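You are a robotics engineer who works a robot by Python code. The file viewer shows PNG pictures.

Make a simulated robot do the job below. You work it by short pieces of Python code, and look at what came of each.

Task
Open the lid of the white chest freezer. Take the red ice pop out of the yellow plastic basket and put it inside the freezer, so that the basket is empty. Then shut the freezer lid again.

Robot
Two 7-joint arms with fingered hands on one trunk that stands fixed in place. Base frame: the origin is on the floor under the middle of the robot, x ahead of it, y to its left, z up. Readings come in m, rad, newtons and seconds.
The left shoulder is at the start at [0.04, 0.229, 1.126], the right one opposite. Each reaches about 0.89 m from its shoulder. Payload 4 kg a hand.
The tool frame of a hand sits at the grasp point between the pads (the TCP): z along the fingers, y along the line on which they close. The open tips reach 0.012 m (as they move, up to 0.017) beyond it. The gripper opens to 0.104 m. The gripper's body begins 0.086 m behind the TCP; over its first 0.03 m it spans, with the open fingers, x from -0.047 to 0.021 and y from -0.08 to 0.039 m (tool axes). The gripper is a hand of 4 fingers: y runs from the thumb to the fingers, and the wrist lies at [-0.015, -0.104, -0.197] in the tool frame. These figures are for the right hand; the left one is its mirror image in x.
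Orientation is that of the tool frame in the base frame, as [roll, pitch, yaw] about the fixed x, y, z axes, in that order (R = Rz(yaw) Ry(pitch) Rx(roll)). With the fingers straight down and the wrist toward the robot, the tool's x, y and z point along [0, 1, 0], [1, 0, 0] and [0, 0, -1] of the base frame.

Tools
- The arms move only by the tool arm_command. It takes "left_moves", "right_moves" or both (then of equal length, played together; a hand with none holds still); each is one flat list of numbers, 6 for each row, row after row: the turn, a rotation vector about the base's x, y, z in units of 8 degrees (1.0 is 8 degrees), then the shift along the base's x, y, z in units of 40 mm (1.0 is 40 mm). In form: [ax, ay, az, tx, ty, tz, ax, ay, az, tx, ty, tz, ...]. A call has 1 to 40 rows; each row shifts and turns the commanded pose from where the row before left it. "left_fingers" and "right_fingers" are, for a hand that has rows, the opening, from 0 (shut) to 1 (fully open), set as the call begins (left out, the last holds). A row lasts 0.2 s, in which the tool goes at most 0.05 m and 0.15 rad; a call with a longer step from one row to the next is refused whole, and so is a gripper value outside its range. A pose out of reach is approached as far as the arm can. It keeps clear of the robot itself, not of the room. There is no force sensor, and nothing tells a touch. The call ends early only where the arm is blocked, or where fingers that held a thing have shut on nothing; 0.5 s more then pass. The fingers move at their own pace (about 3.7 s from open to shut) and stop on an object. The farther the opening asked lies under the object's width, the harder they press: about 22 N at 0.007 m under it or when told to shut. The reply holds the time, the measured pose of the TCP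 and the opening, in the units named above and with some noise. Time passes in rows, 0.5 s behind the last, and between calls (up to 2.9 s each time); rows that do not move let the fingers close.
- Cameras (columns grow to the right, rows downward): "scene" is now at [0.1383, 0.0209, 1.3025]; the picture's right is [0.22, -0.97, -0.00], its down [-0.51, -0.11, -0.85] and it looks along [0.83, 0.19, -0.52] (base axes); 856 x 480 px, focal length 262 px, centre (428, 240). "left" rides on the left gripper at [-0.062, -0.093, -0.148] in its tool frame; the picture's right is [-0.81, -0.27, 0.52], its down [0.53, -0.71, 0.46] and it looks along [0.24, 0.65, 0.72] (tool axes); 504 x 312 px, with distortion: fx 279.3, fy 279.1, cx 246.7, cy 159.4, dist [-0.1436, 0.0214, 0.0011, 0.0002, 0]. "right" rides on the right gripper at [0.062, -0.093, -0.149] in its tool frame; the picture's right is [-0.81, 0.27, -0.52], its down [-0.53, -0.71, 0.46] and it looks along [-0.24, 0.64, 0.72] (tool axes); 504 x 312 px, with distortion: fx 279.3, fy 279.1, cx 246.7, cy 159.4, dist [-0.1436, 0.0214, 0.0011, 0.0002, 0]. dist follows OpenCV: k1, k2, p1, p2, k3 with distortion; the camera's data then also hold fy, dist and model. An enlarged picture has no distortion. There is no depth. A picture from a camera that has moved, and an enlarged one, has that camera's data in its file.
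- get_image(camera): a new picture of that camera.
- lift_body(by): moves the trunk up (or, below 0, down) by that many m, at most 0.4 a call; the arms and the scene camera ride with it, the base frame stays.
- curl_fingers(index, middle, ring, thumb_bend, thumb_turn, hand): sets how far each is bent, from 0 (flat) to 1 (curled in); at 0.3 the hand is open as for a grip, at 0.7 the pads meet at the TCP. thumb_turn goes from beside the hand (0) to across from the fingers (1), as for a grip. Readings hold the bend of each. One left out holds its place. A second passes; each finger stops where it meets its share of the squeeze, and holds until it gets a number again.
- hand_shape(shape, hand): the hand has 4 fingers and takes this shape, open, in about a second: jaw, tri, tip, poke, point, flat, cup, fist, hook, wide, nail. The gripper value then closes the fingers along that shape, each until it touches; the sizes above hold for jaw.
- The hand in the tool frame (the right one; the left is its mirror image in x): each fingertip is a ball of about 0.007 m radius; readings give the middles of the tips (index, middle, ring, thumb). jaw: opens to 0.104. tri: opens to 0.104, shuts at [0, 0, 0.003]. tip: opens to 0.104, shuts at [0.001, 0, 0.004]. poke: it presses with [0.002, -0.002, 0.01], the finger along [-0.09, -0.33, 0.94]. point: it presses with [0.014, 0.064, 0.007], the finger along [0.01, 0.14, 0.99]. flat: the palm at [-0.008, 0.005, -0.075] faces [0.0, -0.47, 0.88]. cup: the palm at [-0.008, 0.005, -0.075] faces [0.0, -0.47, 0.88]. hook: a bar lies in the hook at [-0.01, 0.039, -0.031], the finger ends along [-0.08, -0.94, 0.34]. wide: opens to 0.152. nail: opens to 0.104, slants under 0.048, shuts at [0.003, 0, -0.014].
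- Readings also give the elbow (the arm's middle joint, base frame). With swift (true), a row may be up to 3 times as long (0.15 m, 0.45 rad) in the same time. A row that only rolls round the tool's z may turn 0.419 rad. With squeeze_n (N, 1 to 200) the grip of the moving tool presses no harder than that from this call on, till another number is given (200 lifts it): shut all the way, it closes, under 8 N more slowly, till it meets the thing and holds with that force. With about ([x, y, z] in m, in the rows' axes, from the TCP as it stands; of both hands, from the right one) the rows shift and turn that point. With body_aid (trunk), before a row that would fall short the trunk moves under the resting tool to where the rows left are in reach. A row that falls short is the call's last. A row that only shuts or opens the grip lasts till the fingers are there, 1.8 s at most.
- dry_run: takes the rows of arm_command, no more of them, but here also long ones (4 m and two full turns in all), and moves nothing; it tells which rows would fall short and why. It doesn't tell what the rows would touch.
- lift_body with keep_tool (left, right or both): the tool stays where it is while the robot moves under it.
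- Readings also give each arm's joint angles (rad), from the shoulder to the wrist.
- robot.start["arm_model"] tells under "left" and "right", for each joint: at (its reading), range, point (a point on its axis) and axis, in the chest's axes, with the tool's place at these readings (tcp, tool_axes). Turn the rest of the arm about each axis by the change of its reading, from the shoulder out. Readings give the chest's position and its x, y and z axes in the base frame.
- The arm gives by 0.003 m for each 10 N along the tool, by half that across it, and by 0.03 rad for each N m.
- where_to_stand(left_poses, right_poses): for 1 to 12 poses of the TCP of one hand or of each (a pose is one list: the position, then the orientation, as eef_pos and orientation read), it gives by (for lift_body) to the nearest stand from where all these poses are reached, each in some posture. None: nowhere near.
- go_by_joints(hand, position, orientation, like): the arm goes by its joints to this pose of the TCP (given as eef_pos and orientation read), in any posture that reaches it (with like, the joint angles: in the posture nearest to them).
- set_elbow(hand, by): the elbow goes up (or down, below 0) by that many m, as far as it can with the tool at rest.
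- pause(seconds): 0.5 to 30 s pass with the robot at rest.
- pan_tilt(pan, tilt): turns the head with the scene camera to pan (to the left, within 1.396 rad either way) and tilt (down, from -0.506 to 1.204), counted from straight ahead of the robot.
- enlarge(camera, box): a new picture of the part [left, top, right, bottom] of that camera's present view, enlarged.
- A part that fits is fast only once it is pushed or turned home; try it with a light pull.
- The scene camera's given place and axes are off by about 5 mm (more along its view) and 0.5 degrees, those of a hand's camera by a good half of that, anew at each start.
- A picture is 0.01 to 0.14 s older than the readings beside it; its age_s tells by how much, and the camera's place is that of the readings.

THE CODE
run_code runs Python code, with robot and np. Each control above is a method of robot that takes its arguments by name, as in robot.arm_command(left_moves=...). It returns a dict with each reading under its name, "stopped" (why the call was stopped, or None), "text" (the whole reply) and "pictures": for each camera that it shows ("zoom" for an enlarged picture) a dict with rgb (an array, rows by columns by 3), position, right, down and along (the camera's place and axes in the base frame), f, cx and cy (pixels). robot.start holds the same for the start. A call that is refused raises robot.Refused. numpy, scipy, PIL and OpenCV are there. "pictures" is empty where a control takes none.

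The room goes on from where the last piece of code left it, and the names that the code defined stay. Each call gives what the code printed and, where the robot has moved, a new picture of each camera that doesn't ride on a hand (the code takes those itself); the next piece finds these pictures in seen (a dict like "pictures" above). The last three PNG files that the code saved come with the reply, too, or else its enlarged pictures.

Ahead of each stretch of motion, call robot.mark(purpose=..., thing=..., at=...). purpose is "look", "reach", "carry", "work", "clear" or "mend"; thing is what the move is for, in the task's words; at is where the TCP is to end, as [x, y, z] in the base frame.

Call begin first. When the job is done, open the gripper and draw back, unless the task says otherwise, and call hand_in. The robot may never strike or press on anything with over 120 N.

Request:
begin()

```text
The code runs in /workdir/runs/start0.
t: 0.0
left_eef_pos: [0.4442, 0.2328, 1.4249]
left_orientation: [-3.141, 0.0, 1.572]
left_finger_gap: 0.1035
left_shape: jaw
left_bend: [0.3, 0.3, 0.3, 0.3, 0.97]
left_fingertips: [[-0.0062, 0.0587, 0.0027], [0.0109, 0.0586, 0.0034], [0.0277, 0.0602, -0.0001], [0.0003, -0.0594, 0.0024]]
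left_joint angles: [2.485, 0.606, -1.3, 1.239, 1.646, -2.03, 0.679]
left_elbow: [0.215, 0.4006, 1.3688]
right_eef_pos: [0.4292, -0.147, 1.5111]
right_orientation: [3.141, 0.002, 1.569]
right_finger_gap: 0.1037
right_shape: jaw
right_bend: [0.3, 0.3, 0.3, 0.3, 0.97]
right_fingertips: [[0.0058, 0.0578, 0.003], [-0.0109, 0.0596, 0.0029], [-0.0276, 0.0587, 0.0003], [0.0, -0.0587, 0.0026]]
right_joint angles: [2.709, 0.201, -1.531, 0.639, -1.386, 2.026, -2.651]
right_elbow: [0.1823, -0.2656, 1.4397]
trunk travel left (down, up): [-0.332, 0.175]
chest position: [0.0143, -0.0015, 1.1255]
chest axes: [[0.9999, -0.0003, -0.0134], [0.0003, 1.0, 0.0], [0.0134, 0.0, 0.9999]]
head pan, tilt: [0.227, 0.538]
at 0 s; pictures: scene
```

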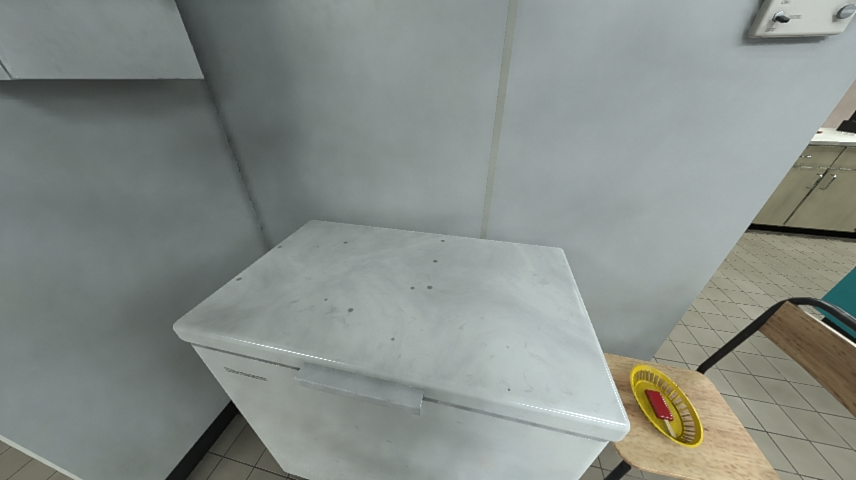

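```python
import json
from PIL import Image
print(robot.start.keys())
print(robot.start['arm_model'])
S0=robot.start['pictures']['scene']
print({k:v for k,v in S0.items() if k!='rgb'})
a=robot.enlarge(camera='scene',box=[270,330,470,442])
Image.fromarray(a['pictures']['zoom']['rgb']).save('z1.png')
print({k:v for k,v in a['pictures']['zoom'].items() if k!='rgb'})
L0=robot.get_image(camera='left')['pictures']['left']
R0=robot.get_image(camera='right')['pictures']['right']
print({k:v for k,v in L0.items() if k!='rgb'})
Image.fromarray(np.vstack([L0['rgb'],R0['rgb']])).save('h.png')
a=robot.enlarge(camera='scene',box=[590,340,790,470])
Image.fromarray(a['pictures']['zoom']['rgb']).save('z2.png')
```

```text
dict_keys(['stopped', 'text', 't', 'left_eef_pos', 'left_orientation', 'left_finger_gap', 'left_shape', 'left_bend', 'left_fingertips', 'left_joint angles', 'left_elbow', 'right_eef_pos', 'right_orientation', 'right_finger_gap', 'right_shape', 'right_bend', 'right_fingertips', 'right_joint angles', 'right_elbow', 'trunk travel left (down, up)', 'chest position', 'chest axes', 'head pan, tilt', 'pictures', 'arm_model'])
{'left': {'at': [2.48535, 0.6065, -1.30079, 1.23849, 1.64567, -2.03052, 0.67911], 'range': [[-1.15192, 2.96706], [-0.40143, 2.56563], [-2.56563, 2.56563], [0.03491, 2.51327], [-2.86234, 2.86234], [-2.00713, 2.00713], [-3.00197, 3.00197]], 'point': [[0.0249, 0.1579, 0.0007], [0.0249, 0.2289, 0.0007], [0.0758, 0.2878, 0.0687], [0.1981, 0.4011, 0.2455], [0.2384, 0.3686, 0.3374], [0.2963, 0.2479, 0.505], [0.3305, 0.2479, 0.4619]], 'axis': [[0.0, -1.0, 0.0], [-0.8004, 0.0, 0.5994], [-0.4925, -0.5699, -0.6577], [0.8626, -0.2192, -0.456], [-0.2701, 0.5627, -0.7813], [-0.4912, -0.7784, -0.3909], [-0.6223, -0.0004, 0.7828]], 'slides': [False, False, False, False,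 False, False, False], 'tcp': [0.4058, 0.2329, 0.3105], 'tool_axes': [[-0.0006, 1.0, 0.0], [0.9997, 0.0006, 0.0259], [0.0259, 0.0, -0.9997]]}, 'right': {'at': [2.70945, 0.20106, -1.53048, 0.63949, -1.38597, 2.02633, -2.65081], 'range': [[-1.15192, 2.96706], [-0.40143, 2.56563], [-2.56563, 2.56563], [0.03491, 2.51327], [-2.86234, 2.86234], [-2.00713, 2.00713], [-3.00197, 3.00197]], 'point': [[0.0249, -0.1579, 0.0007], [0.0249, -0.2289, 0.0007], [0.0661, -0.2496, 0.0932], [0.1635, -0.2679, 0.3152], [0.2046, -0.2526, 0.411], [0.2789, -0.1617, 0.5906], [0.3131, -0.1618, 0.5476]], 'axis': [[0.0, -1.0, 0.0], [0.9136, 0.0, -0.4066], [0.3985, -0.1997, 0.8952], [-0.9161, -0.0396, 0.399], [0.3461, 0.4241, 0.8369], [-0.3672, 0.8821, -0.2951], [0.623, -0.0023, -0.7822]], 'slides': [False, False, False, False, False, False, False], 'tcp': [0.3886, -0.1472, 0.3962], 'tool_axes': [[0.0016, 1.0, -0.0016], [0.9996, -0.0016, 0.0268], [0.0268, -0.0017, -0.9996]]}}
{'position': array([0.1383, 0.0209, 1.3025]), 'right': array([ 0.2242, -0.9745, -0.003 ]), 'down': array([-0.5101, -0.1147, -0.8525]), 'along': array([ 0.8304,  0.1926, -0.5228]), 'f': 261.8, 'cx': 428.0, 'cy': 240.0, 'age_s': 0.028}
{'position': array([0.1383, 0.0209, 1.3025]), 'right': array([ 0.2242, -0.9745, -0.003 ]), 'down': array([-0.5101, -0.1147, -0.8525]), 'along': array([ 0.8304,  0.1926, -0.5228]), 'f': 1120.4, 'cx': 676.2, 'cy': -384.9, 'age_s': 0.028}
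{'position': array([0.352 , 0.1731, 1.5739]), 'right': array([-0.2755, -0.8104, -0.5171]), 'down': array([-0.7125,  0.5333, -0.4561]), 'along': array([ 0.6454,  0.2428, -0.7243]), 'f': 279.3, 'cx': 246.7, 'cy': 159.4, 'fy': 279.1, 'dist': array([-0.1436,  0.0214,  0.0011,  0.0002,  0.    ]), 'model': 'radial', 'age_s': 0.033}
at 0 s; pictures: z1.png, h.png, z2.png
```

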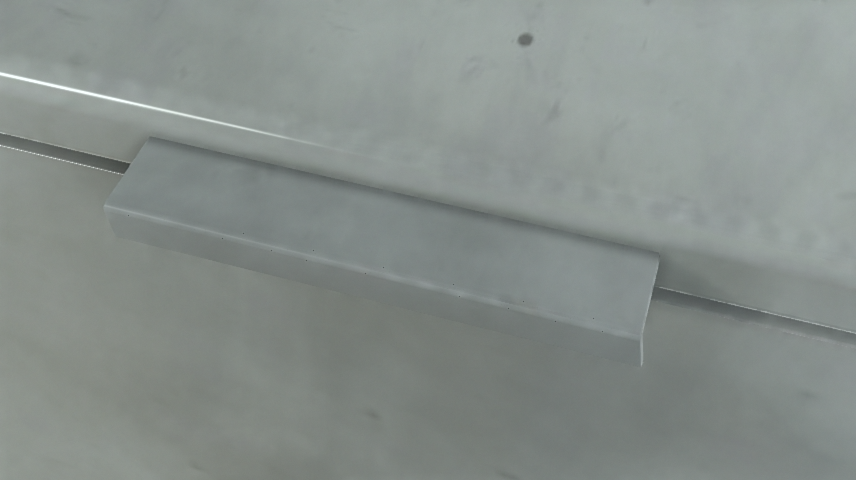

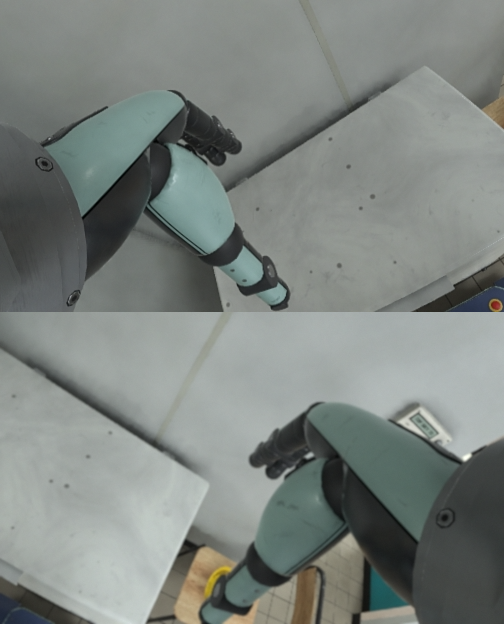

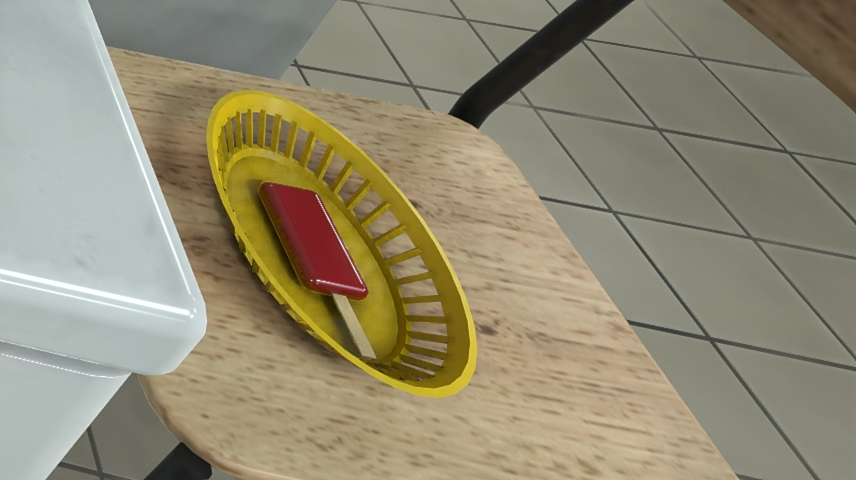

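```python
import cv2
from scipy.spatial.transform import Rotation as Rot
def ray(P,u,v):
    if 'dist' in P and P.get('dist') is not None:
        K=np.array([[P['f'],0,P['cx']],[0,P.get('fy',P['f']),P['cy']],[0,0,1]])
        x,y=cv2.undistortPointsIter(np.array([[[u,v]]],float),K,np.array(P['dist']),None,None,(3,100,1e-9))[0,0]
    else:
        x=(u-P['cx'])/P['f'];y=(v-P['cy'])/P.get('fy',P['f'])
    d=P['along']+x*P['right']+y*P['down']
    return np.array(P['position']),d/np.linalg.norm(d)
def tri(*obs):
    A=np.zeros((3,3));b=np.zeros(3);rs=[]
    for P,u,v in obs:
        o,d=ray(P,u,v);M=np.eye(3)-np.outer(d,d);A+=M;b+=M@o;rs.append((o,M))
    p=np.linalg.solve(A,b)
    return p,[float(np.linalg.norm(M@(p-o))) for o,M in rs]
def onz(P,u,v,z):
    o,d=ray(P,u,v);return o+d*(z-o[2])/d[2]
def onx(P,u,v,x):
    o,d=ray(P,u,v);return o+d*(x-o[0])/d[0]
def proj(P,p):
    q=np.array(p)-P['position'];x=q@P['right']/(q@P['along']);y=q@P['down']/(q@P['along'])
    if P.get('dist') is not None:
        k1,k2,p1,p2,k3=P['dist'];r2=x*x+y*y;s=1+k1*r2+k2*r2*r2
        x,y=x*s+2*p1*x*y+p2*(r2+2*x*x),y*s+p1*(r2+2*y*y)+2*p2*x*y
    return np.array([P['cx']+P['f']*x,P['cy']+P.get('fy',P['f'])*y])
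def zoom(cam,box,name=None):
    P=robot.enlarge(camera=cam,box=box)['pictures']['zoom']
    if name: Image.fromarray(P['rgb']).save(name)
    return P
np.set_printoptions(precision=4,suppress=True)
ZL=zoom('left',[200,50,504,312],'a.png')
ZR=zoom('right',[0,30,300,312],'b.png')
ZS=zoom('scene',[150,190,660,476],'c.png')
print(ZL['rgb'].shape,ZR['rgb'].shape)
```

```text
(313, 504, 3) (313, 504, 3)
at 0 s; pictures: a.png, b.png, c.png
```

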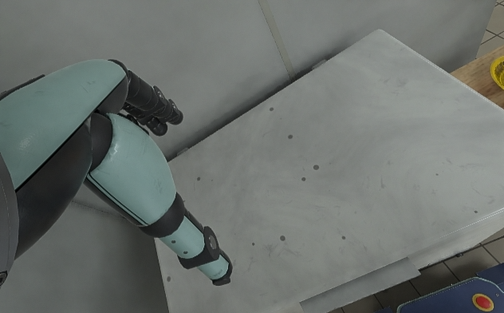

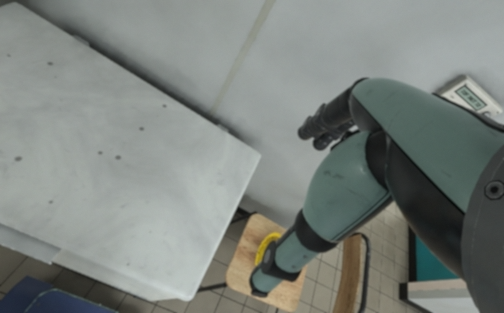

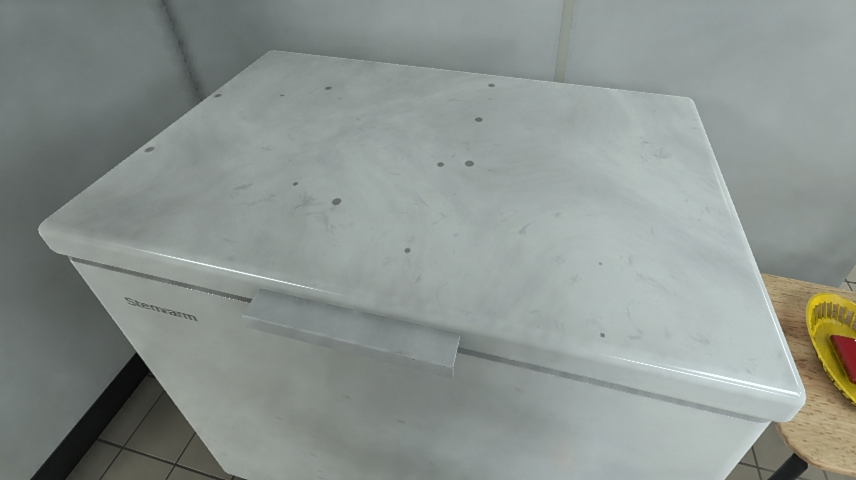

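```python
sp={'a':[(469.3,163.4),(316.3,167.2),(118.3,157.3)],
'b':[(440.4,164.4),(303.8,179.2),(100.3,152.8)],
'c':[(478.7,119.4),(290.3,136.6),(141.5,128.8)],
'd':[(491.6,85.3),(271.6,109.2),(164.5,105.7)],
'e':[(336.4,201.4),(282.6,238.2),(18.2,158.7)],
'f':[(407.5,250.4),(343.7,237.8),(51,201.8)],
'g':[(328.2,88),(198.8,179),(50.7,63.5)]}
for k,v in sp.items():
    print(k,tri((ZS,*v[0]),(ZL,*v[1]),(ZR,*v[2])), tri((ZL,*v[1]),(ZR,*v[2]))[0])
ZL2=zoom('left',[360,240,490,312],'a.png')
ZR2=zoom('right',[0,230,150,312],'b.png')
ZH=zoom('scene',[270,330,470,442])
ZR3=zoom('right',[130,110,230,200],'c.png')
```

```text
a (array([0.6523, 0.1304, 0.832 ]), [0.005637201859611598, 0.0023708334447428594, 0.004036281437063698]) [0.655  0.1282 0.8258]
b (array([0.6395, 0.1737, 0.8325]), [0.006149321415365672, 0.002525297698046006, 0.004529780527735962]) [0.643  0.1718 0.8243]
c (array([0.7666, 0.139 , 0.8347]), [0.005464481971390024, 0.0022324806155189854, 0.004641692159235117]) [0.7713 0.1372 0.8262]
d (array([0.8844, 0.1372, 0.8359]), [0.005025440716212786, 0.001275135398291443, 0.004259282858939061]) [0.8907 0.1356 0.8266]
e (array([0.5332, 0.2954, 0.8325]), [0.007790503492816463, 0.0037589385074186968, 0.004857720511909297]) [0.5365 0.2941 0.8241]
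f (array([0.4799, 0.172 , 0.8282]), [0.006101183572464183, 0.003182928696118975, 0.0036262630594060515]) [0.4813 0.1696 0.8241]
g (array([0.8003, 0.448 , 0.8378]), [0.008885876809268344, 0.002392973929659236, 0.006728874683305776]) [0.8122 0.4527 0.8194]
at 0 s; pictures: a.png, b.png, c.png
```

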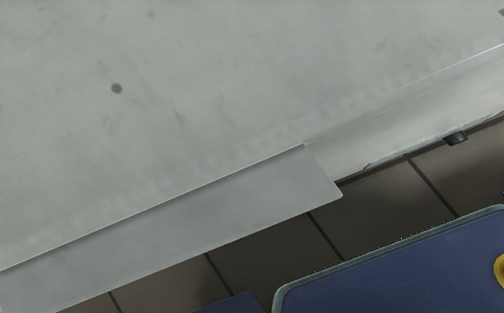

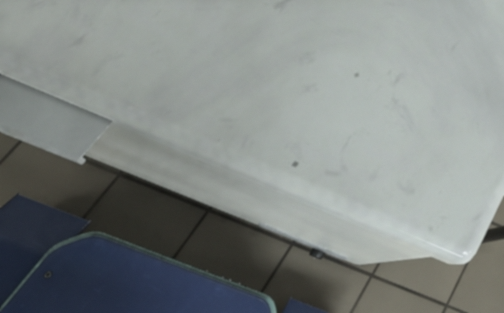

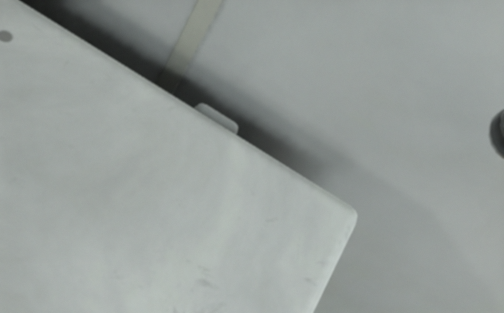

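```python
for z in [0.826,0.833]:
    print(z)
    for n,uv in dict(BL=(272,50),BR=(693,98),FR=(800,392),FL=(43,227),f1=(253,277),f2=(620,357)).items(): print(n,onz(ZS,*uv,z))
print('handle R root',tri((ZH,659,254),(ZL2,304,146),(ZR2,111,121)))
print('handle R tip',tri((ZH,641,337),(ZL2,342,195),(ZR2,80,160)))
print('handle L root',tri((ZH,150,138),(ZL,299,303)))
for z in [0.79,0.8,0.81]:
    print(z,[onz(ZH,*uv,z) for uv in [(659,254),(641,337),(150,138),(105,206)]])
print('BR',onz(ZR3,358,211,0.826),onz(ZL,380,29,0.826))
print('hinge',onz(ZR3,201,103,0.80),onz(ZR3,238,124,0.80))
print('FR',onz(ZR2,468,258,0.826))
```

```text
0.826
BL [0.9439 0.683  0.826 ]
BR [ 0.9412 -0.2497  0.826 ]
FR [ 0.4111 -0.2453  0.826 ]
FL [0.406 0.675 0.826]
f1 [0.4027 0.3485 0.826 ]
f2 [ 0.4058 -0.0781  0.826 ]
0.833
BL [0.9321 0.6732 0.833 ]
BR [ 0.9294 -0.2457  0.833 ]
FR [ 0.407  -0.2414  0.833 ]
FL [0.402  0.6654 0.833 ]
f1 [0.3988 0.3437 0.833 ]
f2 [ 0.4019 -0.0767  0.833 ]
handle R root (array([0.4043, 0.0867, 0.8043]), [0.004553569564346688, 0.00325839094905838, 0.001915507256651081])
handle R tip (array([0.3716, 0.0862, 0.7994]), [0.004922881446548775, 0.0031204040786133357, 0.002349142123719878])
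handle L root (array([0.4011, 0.3343, 0.8132]), [0.00548438396010379, 0.005484383960103651])
0.79 [array([0.4106, 0.0931, 0.79  ]), array([0.3748, 0.0923, 0.79  ]), array([0.4098, 0.3536, 0.79  ]), array([0.3743, 0.3529, 0.79  ])]
0.8 [array([0.4053, 0.0917, 0.8   ]), array([0.3702, 0.0909, 0.8   ]), array([0.4045, 0.3471, 0.8   ]), array([0.3697, 0.3464, 0.8   ])]
0.81 [array([0.4   , 0.0903, 0.81  ]), array([0.3656, 0.0895, 0.81  ]), array([0.3992, 0.3406, 0.81  ]), array([0.3651, 0.3399, 0.81  ])]
BR [ 0.9333 -0.2488  0.826 ] [ 0.9316 -0.2472  0.826 ]
hinge [ 0.9639 -0.0476  0.8   ] [ 0.9662 -0.0922  0.8   ]
FR [ 0.4107 -0.2476  0.826 ]
at 0 s; pictures: none, as the robot has not moved
```

```python
Z1=zoom('scene',[400,385,450,425],'a.png')
print('lip bottom',onx(ZH,641,366,0.3702),onx(ZH,114,236,0.3697))
print('lid bottom',onx(ZH,700,296,0.4053),onx(ZH,60,146,0.4045))
print('wall floor corner',onz(S0,655,357,0))
Z2=zoom('right',[120,190,240,290],'b.png')
Z3=zoom('left',[450,80,504,150],'c.png')
print(onz(S0,658,405,0.46),onz(S0,658,405,0.48))
```

```text
lip bottom [0.3702 0.0914 0.7756] [0.3697 0.3495 0.7741]
lid bottom [0.4053 0.0729 0.7733] [0.4045 0.4065 0.7733]
wall floor corner [ 1.2834 -0.9902  0.    ]
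[ 0.6979 -0.5624  0.46  ] [ 0.6846 -0.5486  0.48  ]
at 0 s; pictures: a.png, b.png, c.png
```

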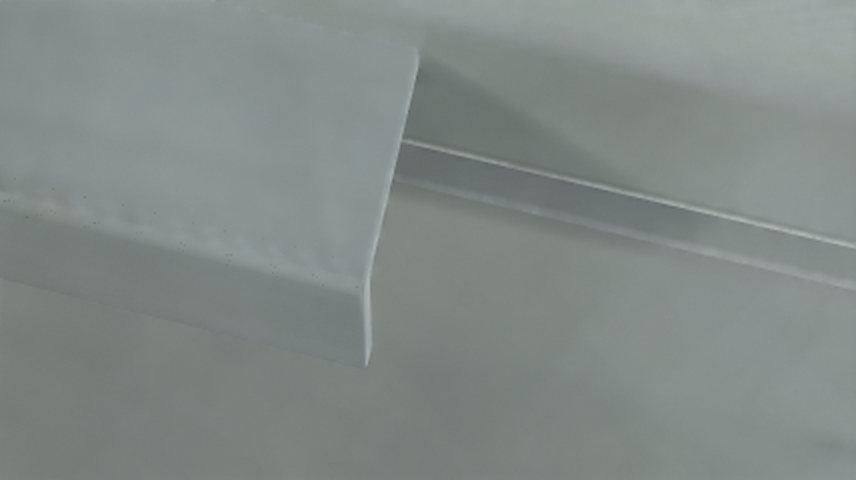

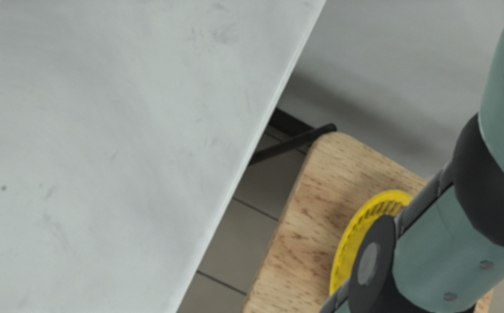

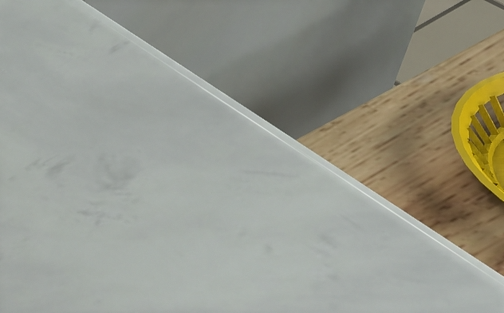

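```python
Z4=zoom('right',[160,225,270,312],'a.png')
Z5=zoom('scene',[590,330,856,480],'b.png')
def ortho(P,z,x0,x1,y0,y1,res=0.001):
    xs=np.arange(x1,x0,-res);ys=np.arange(y1,y0,-res)
    X,Y=np.meshgrid(xs,ys,indexing='ij')
    q=np.stack([X,Y,np.full_like(X,z)],-1)-P['position']
    w=q@P['along'];x=q@P['right']/w;y=q@P['down']/w
    if P.get('dist') is not None:
        k1,k2,p1,p2,k3=P['dist'];r2=x*x+y*y;s=1+k1*r2+k2*r2*r2
        x,y=x*s+2*p1*x*y+p2*(r2+2*x*x),y*s+p1*(r2+2*y*y)+2*p2*x*y
    return cv2.remap(P['rgb'],(P['cx']+P['f']*x).astype('f4'),(P['cy']+P.get('fy',P['f'])*y).astype('f4'),cv2.INTER_CUBIC)
rows=[]
for z in [0.44,0.5,0.56]:
    rows.append(np.vstack([ortho(P,z,0.4,0.95,-0.85,-0.3,0.0015) for P in (Z4,Z5)]))
Image.fromarray(np.hstack(rows)).save('c.png')
```

```text
at 0 s; pictures: a.png, b.png, c.png
```

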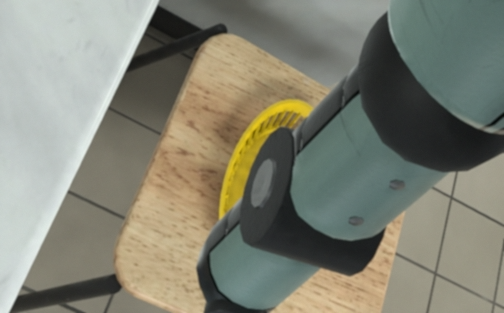

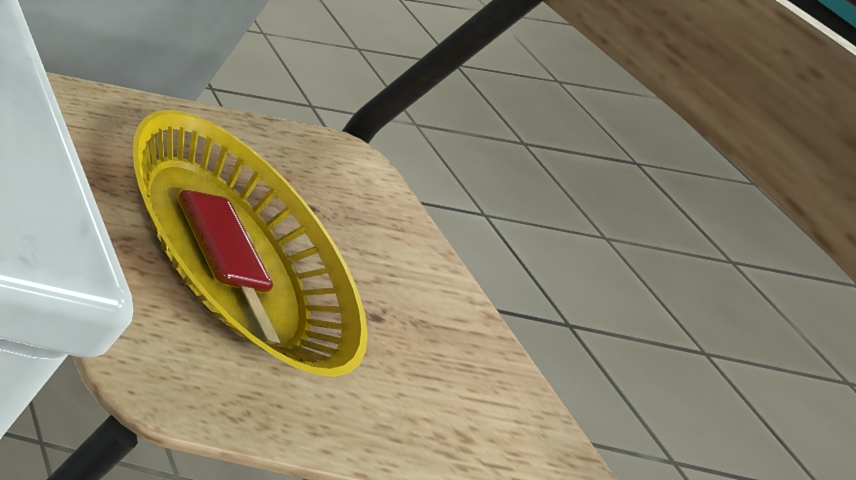

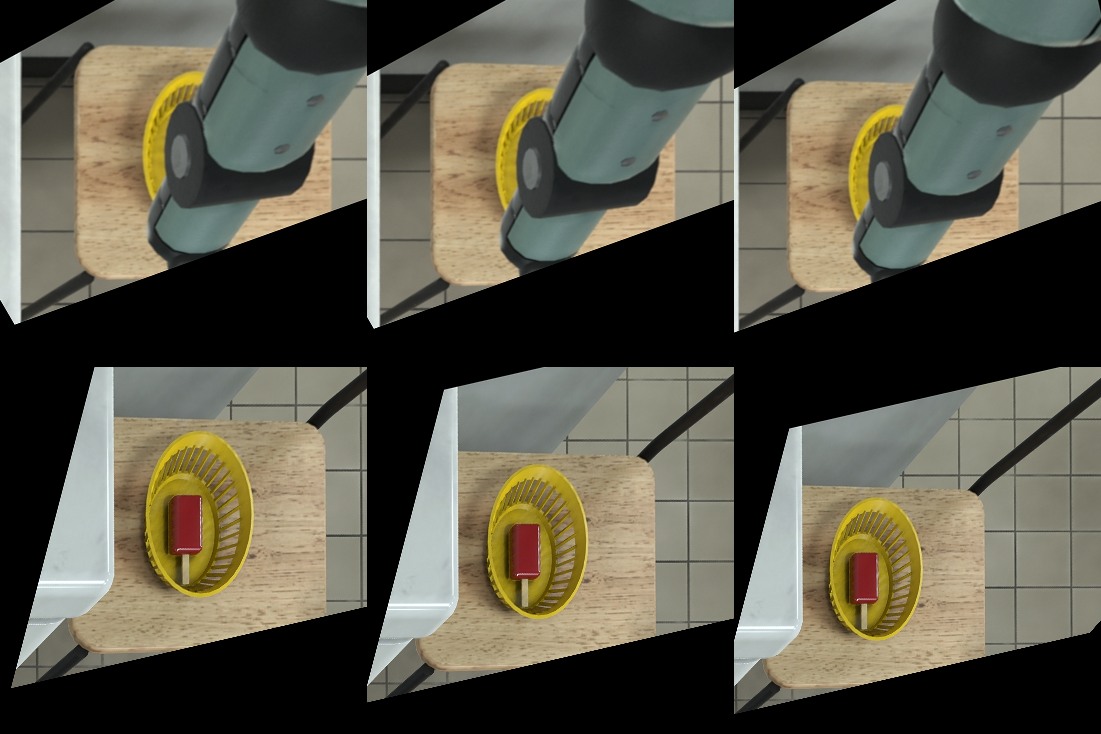

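```python
from scipy.optimize import least_squares
AM=robot.start['arm_model']
state=dict(robot.start)
CH0=np.array(robot.start['chest position']);CA=np.array(robot.start['chest axes']).T
def fk(h,q,dz=0,full=False):
    m=AM[h];R=np.eye(3);t=np.zeros(3);pts=[]
    for i in range(7):
        p=np.array(m['point'][i]);a=np.array(m['axis'][i]);a=a/np.linalg.norm(a)
        pts.append(R@p+t)
        Ri=Rot.from_rotvec(a*(q[i]-m['at'][i])).as_matrix()
        t=t+R@(p-Ri@p);R=R@Ri
    c=CH0+[0,0,dz]
    P=c+CA@(R@np.array(m['tcp'])+t);RR=CA@R@np.array(m['tool_axes']).T
    if full: return P,RR,[c+CA@p for p in pts]
    return P,RR
for h in ['left','right']:
    P,R,pts=fk(h,state[h+'_joint angles'],full=True);print(P,Rot.from_matrix(R).as_euler('xyz'),state[h+'_eef_pos'],pts[3],pts[5],pts[6])
def ik(h,P,R,q0,dz=0,w=0.003):
    rg=np.array(AM[h]['range']);q0=np.clip(q0,rg[:,0]+0.031,rg[:,1]-0.031)
    def f(q):
        p,r=fk(h,q,dz);return np.r_[p-P,0.3*Rot.from_matrix(r@R.T).as_rotvec(),w*(q-q0)]
    s=least_squares(f,q0,bounds=(rg[:,0]+0.03,rg[:,1]-0.03))
    return s.x,np.linalg.norm(s.fun[:3]),np.linalg.norm(s.fun[3:6])/0.3
def Rt(pitch,yaw=0,roll=0):
    # fingers forward pitched down by pitch (deg), fingers on top, then yaw about z; roll about tool z
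    B=np.array([[0,1,0],[0,0,1],[1,0,0]],float).T
    return Rot.from_euler('z',yaw,degrees=True).as_matrix()@Rot.from_euler('y',pitch,degrees=True).as_matrix()@B@Rot.from_euler('z',roll,degrees=True).as_matrix()
def eul(R): return Rot.from_matrix(R).as_euler('xyz').tolist()
print(Rt(90))
q=np.array(state['left_joint angles'])
p0=np.array(state['left_eef_pos']);p1=np.array([0.34,0.215,0.80])
for s in np.linspace(0,1,13):
    q,e1,e2=ik('left',p0+(p1-p0)*s,Rt(90-70*s),q)
    pts=fk('left',q,full=True)[2]
    print(round(s,2),q.round(2),round(e1,3),round(e2,3),pts[3].round(2),pts[5].round(2))
```

```text
[0.4242 0.2308 1.4305] [ 3.1287 -0.0002  1.5695] [0.4442, 0.2328, 1.4249] [0.2159 0.3994 1.3683] [0.3173 0.2459 1.6265] [0.3509 0.2459 1.5829]
[ 0.4085 -0.1489  1.5163] [3.1285 0.0015 1.5685] [0.4292, -0.147, 1.5111] [ 0.1821 -0.2694  1.4384] [ 0.3014 -0.1634  1.7122] [ 0.335  -0.1635  1.6687]
[[ 0.  1.  0.]
 [ 1.  0.  0.]
 [ 0.  0. -1.]]
0.0 [ 2.49  0.6  -1.38  1.19  1.66 -1.98  0.64] 0.0 0.0 [0.22 0.4  1.37] [0.34 0.25 1.62]
0.08 [ 2.43  0.77 -1.35  1.56  1.66 -1.87  0.82] 0.0 0.0 [0.21 0.45 1.33] [0.31 0.25 1.56]
0.17 [ 2.38  0.91 -1.35  1.87  1.6  -1.76  0.96] 0.0 0.0 [0.2  0.48 1.3 ] [0.28 0.24 1.49]
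0.25 [ 2.32  1.03 -1.35  2.14  1.51 -1.67  1.09] 0.0 0.0 [0.18 0.51 1.27] [0.26 0.24 1.43]
0.33 [ 2.26  1.14 -1.37  2.38  1.37 -1.59  1.22] 0.0 0.0 [0.17 0.53 1.24] [0.24 0.24 1.36]
0.42 [ 2.2   1.19 -1.43  2.48  1.23 -1.52  1.28] 0.023 0.056 [0.16 0.54 1.22] [0.24 0.24 1.31]
0.5 [ 2.14  1.21 -1.54  2.48  1.08 -1.42  1.29] 0.064 0.15 [0.16 0.54 1.21] [0.26 0.25 1.28]
0.58 [ 2.04  1.27 -1.72  2.48  0.8  -1.22  1.34] 0.104 0.209 [0.16 0.55 1.18] [0.29 0.26 1.21]
0.67 [ 1.55  1.3  -2.28  2.48 -0.8  -1.27  2.05] 0.12 0.185 [0.15 0.55 1.1 ] [0.25 0.29 0.96]
0.75 [ 1.31  1.04 -2.43  2.48 -1.09 -1.79  2.01] 0.075 0.158 [0.22 0.51 1.06] [0.18 0.24 0.89]
0.83 [ 1.22  0.95 -2.5   2.48 -1.2  -1.96  1.96] 0.03 0.069 [0.23 0.5  1.03] [0.15 0.23 0.88]
0.92 [ 1.04  0.94 -2.43  2.41 -1.33 -1.98  1.93] 0.0 0.0 [0.22 0.49 1.  ] [0.13 0.23 0.84]
1.0 [ 0.79  0.9  -2.26  2.16 -1.47 -1.98  2.  ] 0.0 0.0 [0.19 0.48 0.95] [0.12 0.23 0.77]
at 0 s; pictures: none, as the robot has not moved
```

```python
Rc=Rot.from_euler('y',0.0135).as_matrix()
CH0=Rc@np.array(robot.start['chest position'])+[0,0.002,0];CA=Rc@np.array(robot.start['chest axes']).T
print(fk('left',state['left_joint angles'])[0],fk('right',state['right_joint angles'])[0])
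rng=np.random.default_rng(0)
def multi(h,P,R,dz=0,n=25):
    rg=np.array(AM[h]['range']);out=[]
    for i in range(n):
        q,e1,e2=ik(h,np.array(P),R,rng.uniform(rg[:,0],rg[:,1]),dz,w=0.001)
        if e1<0.002 and e2<0.01:
            out.append((min((q-rg[:,0]).min(),(rg[:,1]-q).min()),q))
    out.sort(key=lambda t:-t[0]);return out
for name,R in [('A15',Rt(15)),('A30',Rt(30)),('B0',Rt(0,0,180)),('B-20',Rt(-20,0,180))]:
    print(name)
    for m,q in multi('left',[0.385,0.215,0.79],R)[:6]:
        print('  ',round(m,2),q.round(2),fk('left',q,full=True)[2][3].round(2))
for pitch,yaw in [(90,0),(75,0),(60,0),(45,0),(60,-15),(75,-15)]:
    print(pitch,yaw,robot.where_to_stand(right_poses=[[0.71,-0.575,0.445]+eul(Rt(pitch,yaw,-90))])['text'],robot.where_to_stand(right_poses=[[0.71,-0.575,0.445]+eul(Rt(pitch,yaw,90))])['text'])
print(Rt(90,0,90))
```

```text
[0.4435 0.2328 1.4247] [ 0.4289 -0.1469  1.5107]
A15
   0.49 [ 0.04  0.93 -1.25  2.03  1.39  1.45 -1.05] [0.07 0.49 0.9 ]
   0.49 [-0.61  0.33 -0.25  2.03  0.66  0.72 -0.57] [-0.11  0.34  0.84]
   0.49 [-0.65  0.13 -0.09  2.03  0.27  0.61 -0.24] [-0.13  0.27  0.84]
   0.38 [-0.61  0.34 -0.25  2.03 -2.48 -0.72  2.57] [-0.11  0.34  0.84]
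   0.16 [ 0.65  0.91 -2.01  2.03 -1.53 -1.85  2.06] [0.18 0.48 0.93]
   0.09 [ 2.74  2.43  2.48  2.03 -2.   -1.08  2.21] [-0.03  0.44  0.87]
A30
   0.28 [-0.3   0.9  -0.82  2.24  1.6   1.09 -1.24] [0.   0.49 0.9 ]
   0.28 [-0.03  1.   -1.15  2.24  1.68  1.29 -1.23] [0.06 0.5  0.92]
   0.28 [ 0.14  1.03 -1.35  2.24  1.71  1.4  -1.22] [0.09 0.51 0.93]
   0.28 [ 0.35  1.04 -1.59  2.24  1.76  1.51 -1.2 ] [0.12 0.51 0.94]
   0.28 [-0.71 -0.08  0.05  2.24 -0.46  0.2   0.44] [-0.15  0.2   0.85]
   0.28 [ 0.19  1.04 -1.41  2.24 -1.42 -1.43  1.93] [0.1  0.51 0.93]
B0
B-20
   0.21 [ 0.81  0.91 -2.09  2.3  -0.84 -1.66 -1.19] [0.21 0.48 0.95]
   0.21 [ 0.85  0.9  -2.13  2.3  -0.83 -1.67 -1.17] [0.22 0.48 0.95]
   0.21 [ 0.7   0.94 -1.96  2.3  -0.88 -1.59 -1.24] [0.19 0.49 0.94]
   0.21 [ 0.86  0.89 -2.15  2.3  -0.83 -1.68 -1.16] [0.22 0.48 0.96]
   0.21 [ 0.79  0.91 -2.07  2.3  -0.85 -1.64 -1.2 ] [0.21 0.49 0.95]
   0.21 [ 0.47  0.98 -1.69  2.3  -0.93 -1.48 -1.33] [0.15 0.5  0.93]
90 0 by: None by: None
75 0 by: None by: None
60 0 by: None by: None
45 0 by: None by: -0.3
60 -15 by: None by: None
75 -15 by: None by: None
[[ 1.  0.  0.]
 [ 0. -1.  0.]
 [ 0.  0. -1.]]
at 0 s; pictures: scene
```

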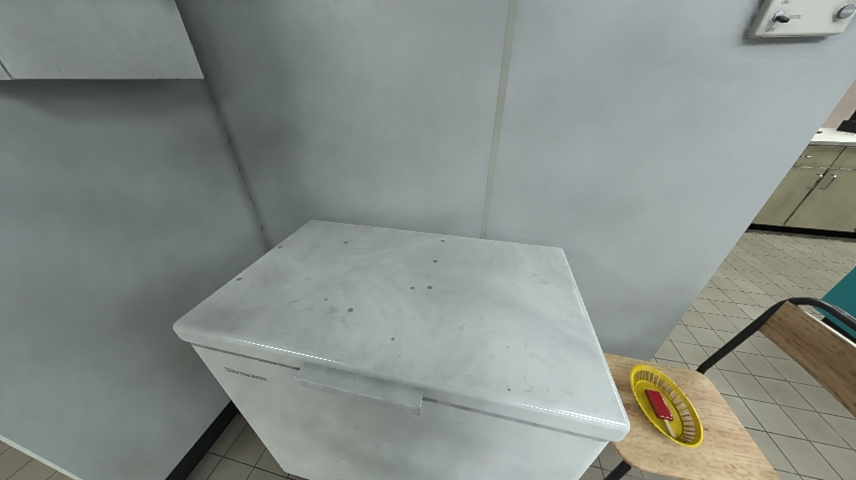

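```python
from scipy.interpolate import CubicSpline, PchipInterpolator
from scipy.spatial.transform import Slerp, RotationSpline
def cur(h): return np.array(state[h+'_eef_pos']),Rot.from_euler('xyz',state[h+'_orientation']).as_matrix()
cmd={h:cur(h) for h in ['left','right']}
def ease(n,ramp=0.25):
    t=(np.arange(n)+0.5)/n;v=np.minimum(1,np.minimum(t,1-t)/ramp);return np.cumsum(v)/v.sum()
def path(way,n=None,v=0.035,w=0.11):
    P=np.array([p for p,_ in way]);Rs=Rot.from_matrix(np.array([r for _,r in way]))
    d=[max(np.linalg.norm(P[i+1]-P[i])/v,(Rs[i+1]*Rs[i].inv()).magnitude()/w,1e-3) for i in range(len(way)-1)]
    T=np.r_[0,np.cumsum(d)]
    if n is None: n=max(2,int(np.ceil(T[-1]/0.75)))
    ts=np.minimum(ease(n)*T[-1],T[-1])
    ps=PchipInterpolator(T,P)(ts)
    rv=PchipInterpolator(T,(Rs*Rs[0].inv()).as_rotvec())(ts)
    return [(p,(Rot.from_rotvec(r)*Rs[0]).as_matrix()) for p,r in zip(ps,rv)]
def torows(start,poses):
    out=[];p0,R0=start
    for p,R in poses:
        out+=list(Rot.from_matrix(R@R0.T).as_rotvec()/np.radians(8))+list((p-p0)/0.04);p0,R0=p,R
    return [float(x) for x in out]
def upd(r,show=True):
    state.update({k:v for k,v in r.items() if k!='pictures'})
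    if show: print(r['text'])
    return r
def move(left=None,right=None,show=True,**kw):
    if left is not None: kw['left_moves']=torows(cmd['left'],left)
    if right is not None: kw['right_moves']=torows(cmd['right'],right)
    r=upd(robot.arm_command(**kw),show)
    for h,ps in (('left',left),('right',right)):
        if ps is not None:
            cmd[h]=ps[-1] if not r['stopped'] else cur(h)
            print(h,'err',cur(h)[0]-ps[-1][0],Rot.from_matrix(cur(h)[1]@ps[-1][1].T).as_rotvec(),'stopped',r['stopped'])
    return r
A=np.array
HG=A([0.945,0.21,0.778])
def lidpose(th,rel,g):
    return (HG+Rot.from_euler('y',th,degrees=True).apply(g-HG),Rt(th+rel))
way=[cmd['left'],(A([0.53,0.24,1.22]),Rt(45)),(A([0.47,0.23,1.02]),Rt(22)),(A([0.35,0.215,0.88]),Rt(18)),(A([0.33,0.21,0.795]),Rt(18))]
pl=path(way);print(len(pl))
q=np.array(state['left_joint angles'])
arc=[lidpose(t,18-30*t/70,A([0.385,0.21,0.79])) for t in np.linspace(0,70,11)]
for p,R in pl+arc:
    q,e1,e2=ik('left',p,R,q);print(p.round(3),q.round(2),round(e1,3),round(e2,3),fk('left',q,full=True)[2][3].round(2))
print(robot.dry_run(left_moves=torows(cmd['left'],pl+arc))['text'])
```

```text
28
[0.446 0.233 1.423] [ 2.53  0.62 -1.39  1.25  1.7  -1.98  0.68] 0.0 0.0 [0.22 0.41 1.37]
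[0.451 0.233 1.417] [ 2.52  0.64 -1.39  1.3   1.68 -1.95  0.69] 0.0 0.0 [0.22 0.41 1.36]
[0.459 0.234 1.408] [ 2.5   0.68 -1.38  1.37  1.66 -1.9   0.72] 0.0 0.0 [0.22 0.42 1.36]
[0.469 0.235 1.395] [ 2.47  0.73 -1.38  1.47  1.62 -1.83  0.75] 0.0 0.0 [0.22 0.44 1.34]
[0.482 0.236 1.377] [ 2.44  0.79 -1.38  1.59  1.56 -1.75  0.8 ] 0.0 0.0 [0.22 0.45 1.33]
[0.495 0.238 1.356] [ 2.4   0.86 -1.39  1.73  1.48 -1.65  0.86] 0.0 0.0 [0.22 0.47 1.31]
[0.507 0.239 1.329] [ 2.34  0.94 -1.4   1.88  1.37 -1.55  0.93] 0.0 0.0 [0.22 0.49 1.29]
[0.518 0.239 1.3  ] [ 2.28  1.01 -1.42  2.03  1.22 -1.45  1.02] 0.0 0.0 [0.21 0.51 1.26]
[0.525 0.24  1.271] [ 2.21  1.08 -1.45  2.17  1.06 -1.37  1.12] 0.0 0.0 [0.21 0.52 1.24]
[0.529 0.24  1.241] [ 2.14  1.14 -1.48  2.29  0.87 -1.31  1.23] 0.0 0.0 [0.2  0.53 1.22]
[0.53 0.24 1.21] [ 2.05  1.19 -1.53  2.39  0.65 -1.28  1.34] 0.0 0.0 [0.19 0.54 1.2 ]
[0.526 0.239 1.177] [ 1.95  1.23 -1.58  2.48  0.41 -1.27  1.45] 0.002 0.003 [0.19 0.54 1.18]
[0.518 0.238 1.143] [ 1.85  1.24 -1.66  2.48  0.15 -1.23  1.55] 0.025 0.022 [0.19 0.55 1.16]
[0.507 0.236 1.108] [ 1.73  1.25 -1.78  2.48 -0.2  -1.23  1.71] 0.041 0.02 [0.19 0.55 1.14]
[0.494 0.234 1.073] [ 1.61  1.23 -1.93  2.48 -0.57 -1.33  1.86] 0.044 0.045 [0.2  0.54 1.12]
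[0.48  0.231 1.041] [ 1.52  1.19 -2.07  2.48 -0.82 -1.47  1.93] 0.037 0.057 [0.21 0.54 1.1 ]
[0.465 0.229 1.011] [ 1.46  1.14 -2.17  2.48 -0.97 -1.59  1.95] 0.029 0.054 [0.22 0.53 1.09]
[0.444 0.227 0.984] [ 1.39  1.1  -2.26  2.48 -1.1  -1.71  1.96] 0.024 0.05 [0.22 0.53 1.07]
[0.417 0.224 0.959] [ 1.31  1.05 -2.34  2.48 -1.23 -1.83  1.93] 0.019 0.043 [0.23 0.52 1.05]
[0.39  0.221 0.934] [ 1.21  1.01 -2.4   2.48 -1.35 -1.93  1.89] 0.012 0.028 [0.23 0.51 1.03]
[0.366 0.218 0.908] [ 1.1   0.99 -2.41  2.48 -1.45 -1.98  1.84] 0.001 0.002 [0.23 0.51 1.01]
[0.351 0.215 0.882] [ 0.96  0.97 -2.34  2.42 -1.53 -1.98  1.84] 0.0 0.0 [0.21 0.5  0.98]
[0.342 0.213 0.857] [ 0.86  0.96 -2.29  2.34 -1.56 -1.98  1.86] 0.0 0.0 [0.2  0.5  0.97]
[0.337 0.212 0.836] [ 0.78  0.94 -2.25  2.27 -1.58 -1.98  1.89] 0.0 0.0 [0.2  0.49 0.95]
[0.333 0.211 0.818] [ 0.73  0.92 -2.22  2.21 -1.59 -1.98  1.92] 0.0 0.0 [0.19 0.49 0.94]
[0.331 0.211 0.805] [ 0.69  0.9  -2.2   2.17 -1.59 -1.98  1.94] 0.0 0.0 [0.19 0.48 0.93]
[0.33  0.21  0.798] [ 0.67  0.89 -2.18  2.14 -1.59 -1.98  1.95] 0.0 0.0 [0.18 0.48 0.93]
[0.33  0.21  0.795] [ 0.67  0.89 -2.18  2.13 -1.59 -1.98  1.96] 0.0 0.0 [0.18 0.48 0.93]
[0.385 0.21  0.79 ] [ 0.75  0.88 -2.12  2.07 -1.45 -1.89  2.04] 0.0 0.0 [0.2  0.48 0.94]
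[0.391 0.21  0.858] [ 0.86  1.01 -2.11  2.35 -1.37 -1.8   1.9 ] 0.0 0.0 [0.2  0.51 0.98]
[0.405 0.21  0.925] [ 1.    1.07 -2.08  2.48 -1.23 -1.73  1.85] 0.02 0.045 [0.2  0.52 1.01]
[0.426 0.21  0.99 ] [ 1.24  1.07 -2.07  2.48 -0.99 -1.65  1.88] 0.059 0.112 [0.23 0.52 1.05]
[0.456 0.21  1.051] [ 1.63  1.1  -2.    2.48 -0.45 -1.44  1.84] 0.082 0.061 [0.24 0.52 1.12]
[0.493 0.21  1.109] [ 1.98  1.11 -1.84  2.48  0.21 -1.33  1.64] 0.049 0.044 [0.22 0.53 1.19]
[0.537 0.21  1.162] [ 2.09  1.11 -1.77  2.45  0.43 -1.32  1.56] 0.0 0.0 [0.22 0.52 1.21]
[0.587 0.21  1.209] [ 2.16  1.01 -1.72  2.2   0.65 -1.21  1.41] 0.0 0.0 [0.23 0.5  1.24]
[0.642 0.21  1.249] [ 2.19  0.88 -1.7   1.9   0.83 -1.12  1.23] 0.0 0.0 [0.26 0.48 1.26]
[0.701 0.21  1.282] [ 2.18  0.72 -1.68  1.55  1.   -1.04  1.01] 0.0 0.0 [0.29 0.43 1.28]
[0.765 0.21  1.308] [ 2.13  0.51 -1.63  1.09  1.18 -0.99  0.72] 0.0 0.0 [0.32 0.37 1.29]
left hand would fall short: row 13, 14, 15, 16, 17, 18, 19, 20, 21, 22, 23, 24, 25, 26, 27, 28, 29, 30, 31, 32, 33, 34, 35 (row 13: joint 4 at its end (1 is at the shoulder); short by 0.009 m and 0.017 rad; another posture of the arm reaches the last pose; with body_aid the robot looks for a place from which the rows are in reach)
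left fingertips at the last pose, as now bent (base frame): [[0.814, 0.204, 1.337], [0.815, 0.221, 1.336], [0.814, 0.238, 1.34], [0.714, 0.21, 1.275]]
at 0 s; pictures: scene
```

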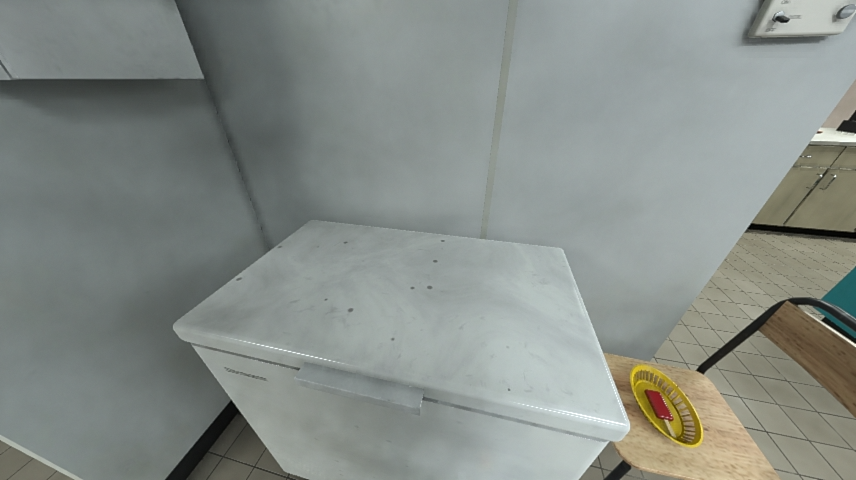

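```python
def RL(pitch,yaw): return Rot.from_euler('y',pitch,degrees=True).as_matrix()@Rt(0,yaw)
def lidpose(th,rel,g,yaw):
    return (HG+Rot.from_euler('y',th,degrees=True).apply(g-HG),RL(th+rel,yaw))
def relf(t): return np.interp(t,[0,25,70],[6,-6,-14])
for yaw in [-20,-24,-28]:
    way=[cmd['left'],(A([0.52,0.29,1.22]),RL(45,-22)),(A([0.48,0.33,1.02]),RL(15,-28)),(A([0.36,0.325,0.88]),RL(6,yaw)),(A([0.335,0.32,0.79]),RL(6,yaw))]
    pl=path(way)
    q=np.array(state['left_joint angles']);Q=[]
    arc=[lidpose(t,relf(t),A([0.383,0.30,0.789]),yaw) for t in np.linspace(0,70,11)]
    for p,R in pl+arc:
        q,e1,e2=ik('left',p,R,q);Q.append(np.r_[q,e1])
    Q=A(Q);print(yaw,len(pl),Q.min(0).round(3),Q.max(0).round(3),Q[-11:,3].round(2))
    print(robot.dry_run(left_moves=torows(cmd['left'],pl+arc))['text'])
```

```text
-20 30 [ 0.724  0.621 -2.536  0.997 -1.89  -1.977  0.318  0.   ] [ 2.53   1.87  -1.229  2.483  1.699 -0.237  2.972  0.005] [1.76 2.04 2.26 2.42 2.48 2.47 2.34 2.12 1.84 1.49 1.  ]
Traceback (most recent call last):
  File "code10", line 14, in <module>
    print(robot.dry_run(left_moves=torows(cmd['left'],pl+arc))['text'])
          ~~~~~~~~~~~~~^^^^^^^^^^^^^^^^^^^^^^^^^^^^^^^^^^^^^^^
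Refused: moves must be a list of 6 to 240 entries
at 0 s; pictures: none, as the robot has not moved
```

```python
for yaw in [-22,-28]:
    way=[cmd['left'],(A([0.52,0.29,1.22]),RL(45,-22)),(A([0.48,0.33,1.02]),RL(15,-28)),(A([0.36,0.325,0.88]),RL(6,yaw)),(A([0.335,0.32,0.79]),RL(6,yaw))]
    pl=path(way,n=26)
    q=np.array(state['left_joint angles']);Q=[]
    arc=[lidpose(t,relf(t),A([0.383,0.30,0.789]),yaw) for t in np.linspace(0,70,11)]
    for p,R in pl+arc:
        q,e1,e2=ik('left',p,R,q);Q.append(np.r_[q,e1,fk('left',q,full=True)[2][3]])
    Q=A(Q)
    if yaw==-28:
        with np.printoptions(linewidth=200): print(Q.round(2))
    print(robot.dry_run(left_moves=torows(cmd['left'],pl+arc))['text'])
```

```text
left hand would fall short: row 16 (row 16: joint 7 at its end (1 is at the shoulder); short by 0.035 m and 0.052 rad; another posture of the arm reaches the last pose; with body_aid the robot looks for a place from which the rows are in reach)
left fingertips at the last pose, as now bent (base frame): [[0.81, 0.294, 1.342], [0.815, 0.309, 1.336], [0.817, 0.326, 1.335], [0.714, 0.3, 1.275]]
[[ 2.53  0.62 -1.38  1.25  1.7  -1.98  0.68  0.    0.22  0.41  1.37]
 [ 2.51  0.65 -1.37  1.3   1.69 -1.94  0.7   0.    0.22  0.42  1.36]
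 [ 2.49  0.71 -1.36  1.37  1.68 -1.88  0.73  0.    0.22  0.43  1.35]
 [ 2.45  0.78 -1.35  1.47  1.66 -1.8   0.76  0.    0.22  0.45  1.33]
 [ 2.4   0.87 -1.33  1.59  1.63 -1.69  0.8   0.    0.22  0.47  1.31]
 [ 2.33  0.98 -1.32  1.73  1.58 -1.54  0.84  0.    0.21  0.5   1.28]
 [ 2.25  1.11 -1.32  1.88  1.51 -1.36  0.88  0.    0.19  0.52  1.24]
 [ 2.17  1.23 -1.33  2.02  1.42 -1.17  0.92  0.    0.17  0.54  1.21]
 [ 2.08  1.36 -1.37  2.13  1.3  -0.96  0.96  0.    0.14  0.56  1.18]
 [ 1.99  1.47 -1.42  2.23  1.12 -0.75  1.04  0.    0.11  0.57  1.15]
 [ 1.91  1.58 -1.51  2.31  0.83 -0.55  1.2   0.    0.08  0.57  1.14]
 [ 1.94  1.67 -1.74  2.35  0.27 -0.36  1.59  0.    0.05  0.58  1.12]
 [ 2.53  1.82 -2.46  2.34 -0.23 -0.25  1.85  0.    0.03  0.57  1.06]
 [ 2.41  1.86 -2.54  2.3  -1.33 -0.31  2.78  0.    0.02  0.56  1.05]
 [ 1.97  1.73 -2.38  2.26 -1.59 -0.69  2.97  0.    0.03  0.57  1.09]
 [ 1.33  1.63 -1.96  2.21 -1.67 -0.97  2.97  0.    0.06  0.57  1.11]
 [ 0.99  1.6  -1.77  2.17 -1.77 -1.15  2.97  0.    0.07  0.57  1.11]
 [ 0.92  1.58 -1.84  2.13 -1.87 -1.3   2.96  0.    0.07  0.57  1.1 ]
 [ 0.84  1.53 -1.9   2.09 -1.93 -1.45  2.91  0.    0.08  0.57  1.09]
 [ 0.77  1.47 -1.96  2.03 -1.98 -1.57  2.86  0.    0.09  0.57  1.07]
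 [ 0.72  1.41 -1.98  1.96 -2.   -1.65  2.83  0.    0.1   0.56  1.05]
 [ 0.68  1.34 -2.    1.88 -2.   -1.71  2.81  0.    0.11  0.56  1.03]
 [ 0.65  1.29 -2.01  1.82 -2.   -1.75  2.81  0.    0.12  0.55  1.02]
 [ 0.62  1.25 -2.01  1.77 -1.99 -1.78  2.81  0.    0.12  0.55  1.01]
 [ 0.61  1.22 -2.02  1.73 -1.99 -1.8   2.81  0.    0.12  0.54  1.  ]
 [ 0.61  1.21 -2.02  1.72 -1.99 -1.8   2.81  0.    0.13  0.54  1.  ]
 [ 0.67  1.15 -1.98  1.7  -1.92 -1.71  2.82  0.    0.15  0.53  0.99]
 [ 0.76  1.36 -1.95  1.98 -1.91 -1.52  2.82  0.    0.11  0.56  1.04]
 [ 0.85  1.54 -1.87  2.19 -1.84 -1.29  2.85  0.    0.08  0.57  1.09]
 [ 0.95  1.69 -1.73  2.34 -1.69 -1.04  2.89  0.    0.04  0.58  1.13]
 [ 1.07  1.76 -1.55  2.42 -1.44 -0.76  2.9   0.    0.02  0.57  1.14]
 [ 1.14  1.74 -1.29  2.39 -1.01 -0.46  2.73  0.    0.03  0.57  1.15]
 [ 1.1   1.62 -0.97  2.27 -0.06 -0.27  1.96  0.    0.07  0.57  1.14]
 [ 1.45  1.42 -1.08  2.06  0.94 -0.4   1.04  0.    0.14  0.57  1.13]
 [ 1.6   1.2  -1.08  1.78  1.27 -0.59  0.7   0.    0.2   0.54  1.14]
 [ 1.71  0.97 -1.08  1.43  1.44 -0.76  0.48  0.    0.27  0.5   1.17]
 [ 1.83  0.69 -1.06  0.93  1.54 -0.91  0.22  0.    0.32  0.43  1.21]]
left hand would fall short: row 16 (row 16: joint 7 at its end (1 is at the shoulder); short by 0.033 m and 0.052 rad; another posture of the arm reaches the last pose; with body_aid the robot looks for a place from which the rows are in reach)
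left fingertips at the last pose, as now bent (base frame): [[0.809, 0.294, 1.342], [0.815, 0.308, 1.336], [0.819, 0.325, 1.332], [0.714, 0.299, 1.275]]
at 0 s; pictures: scene
```

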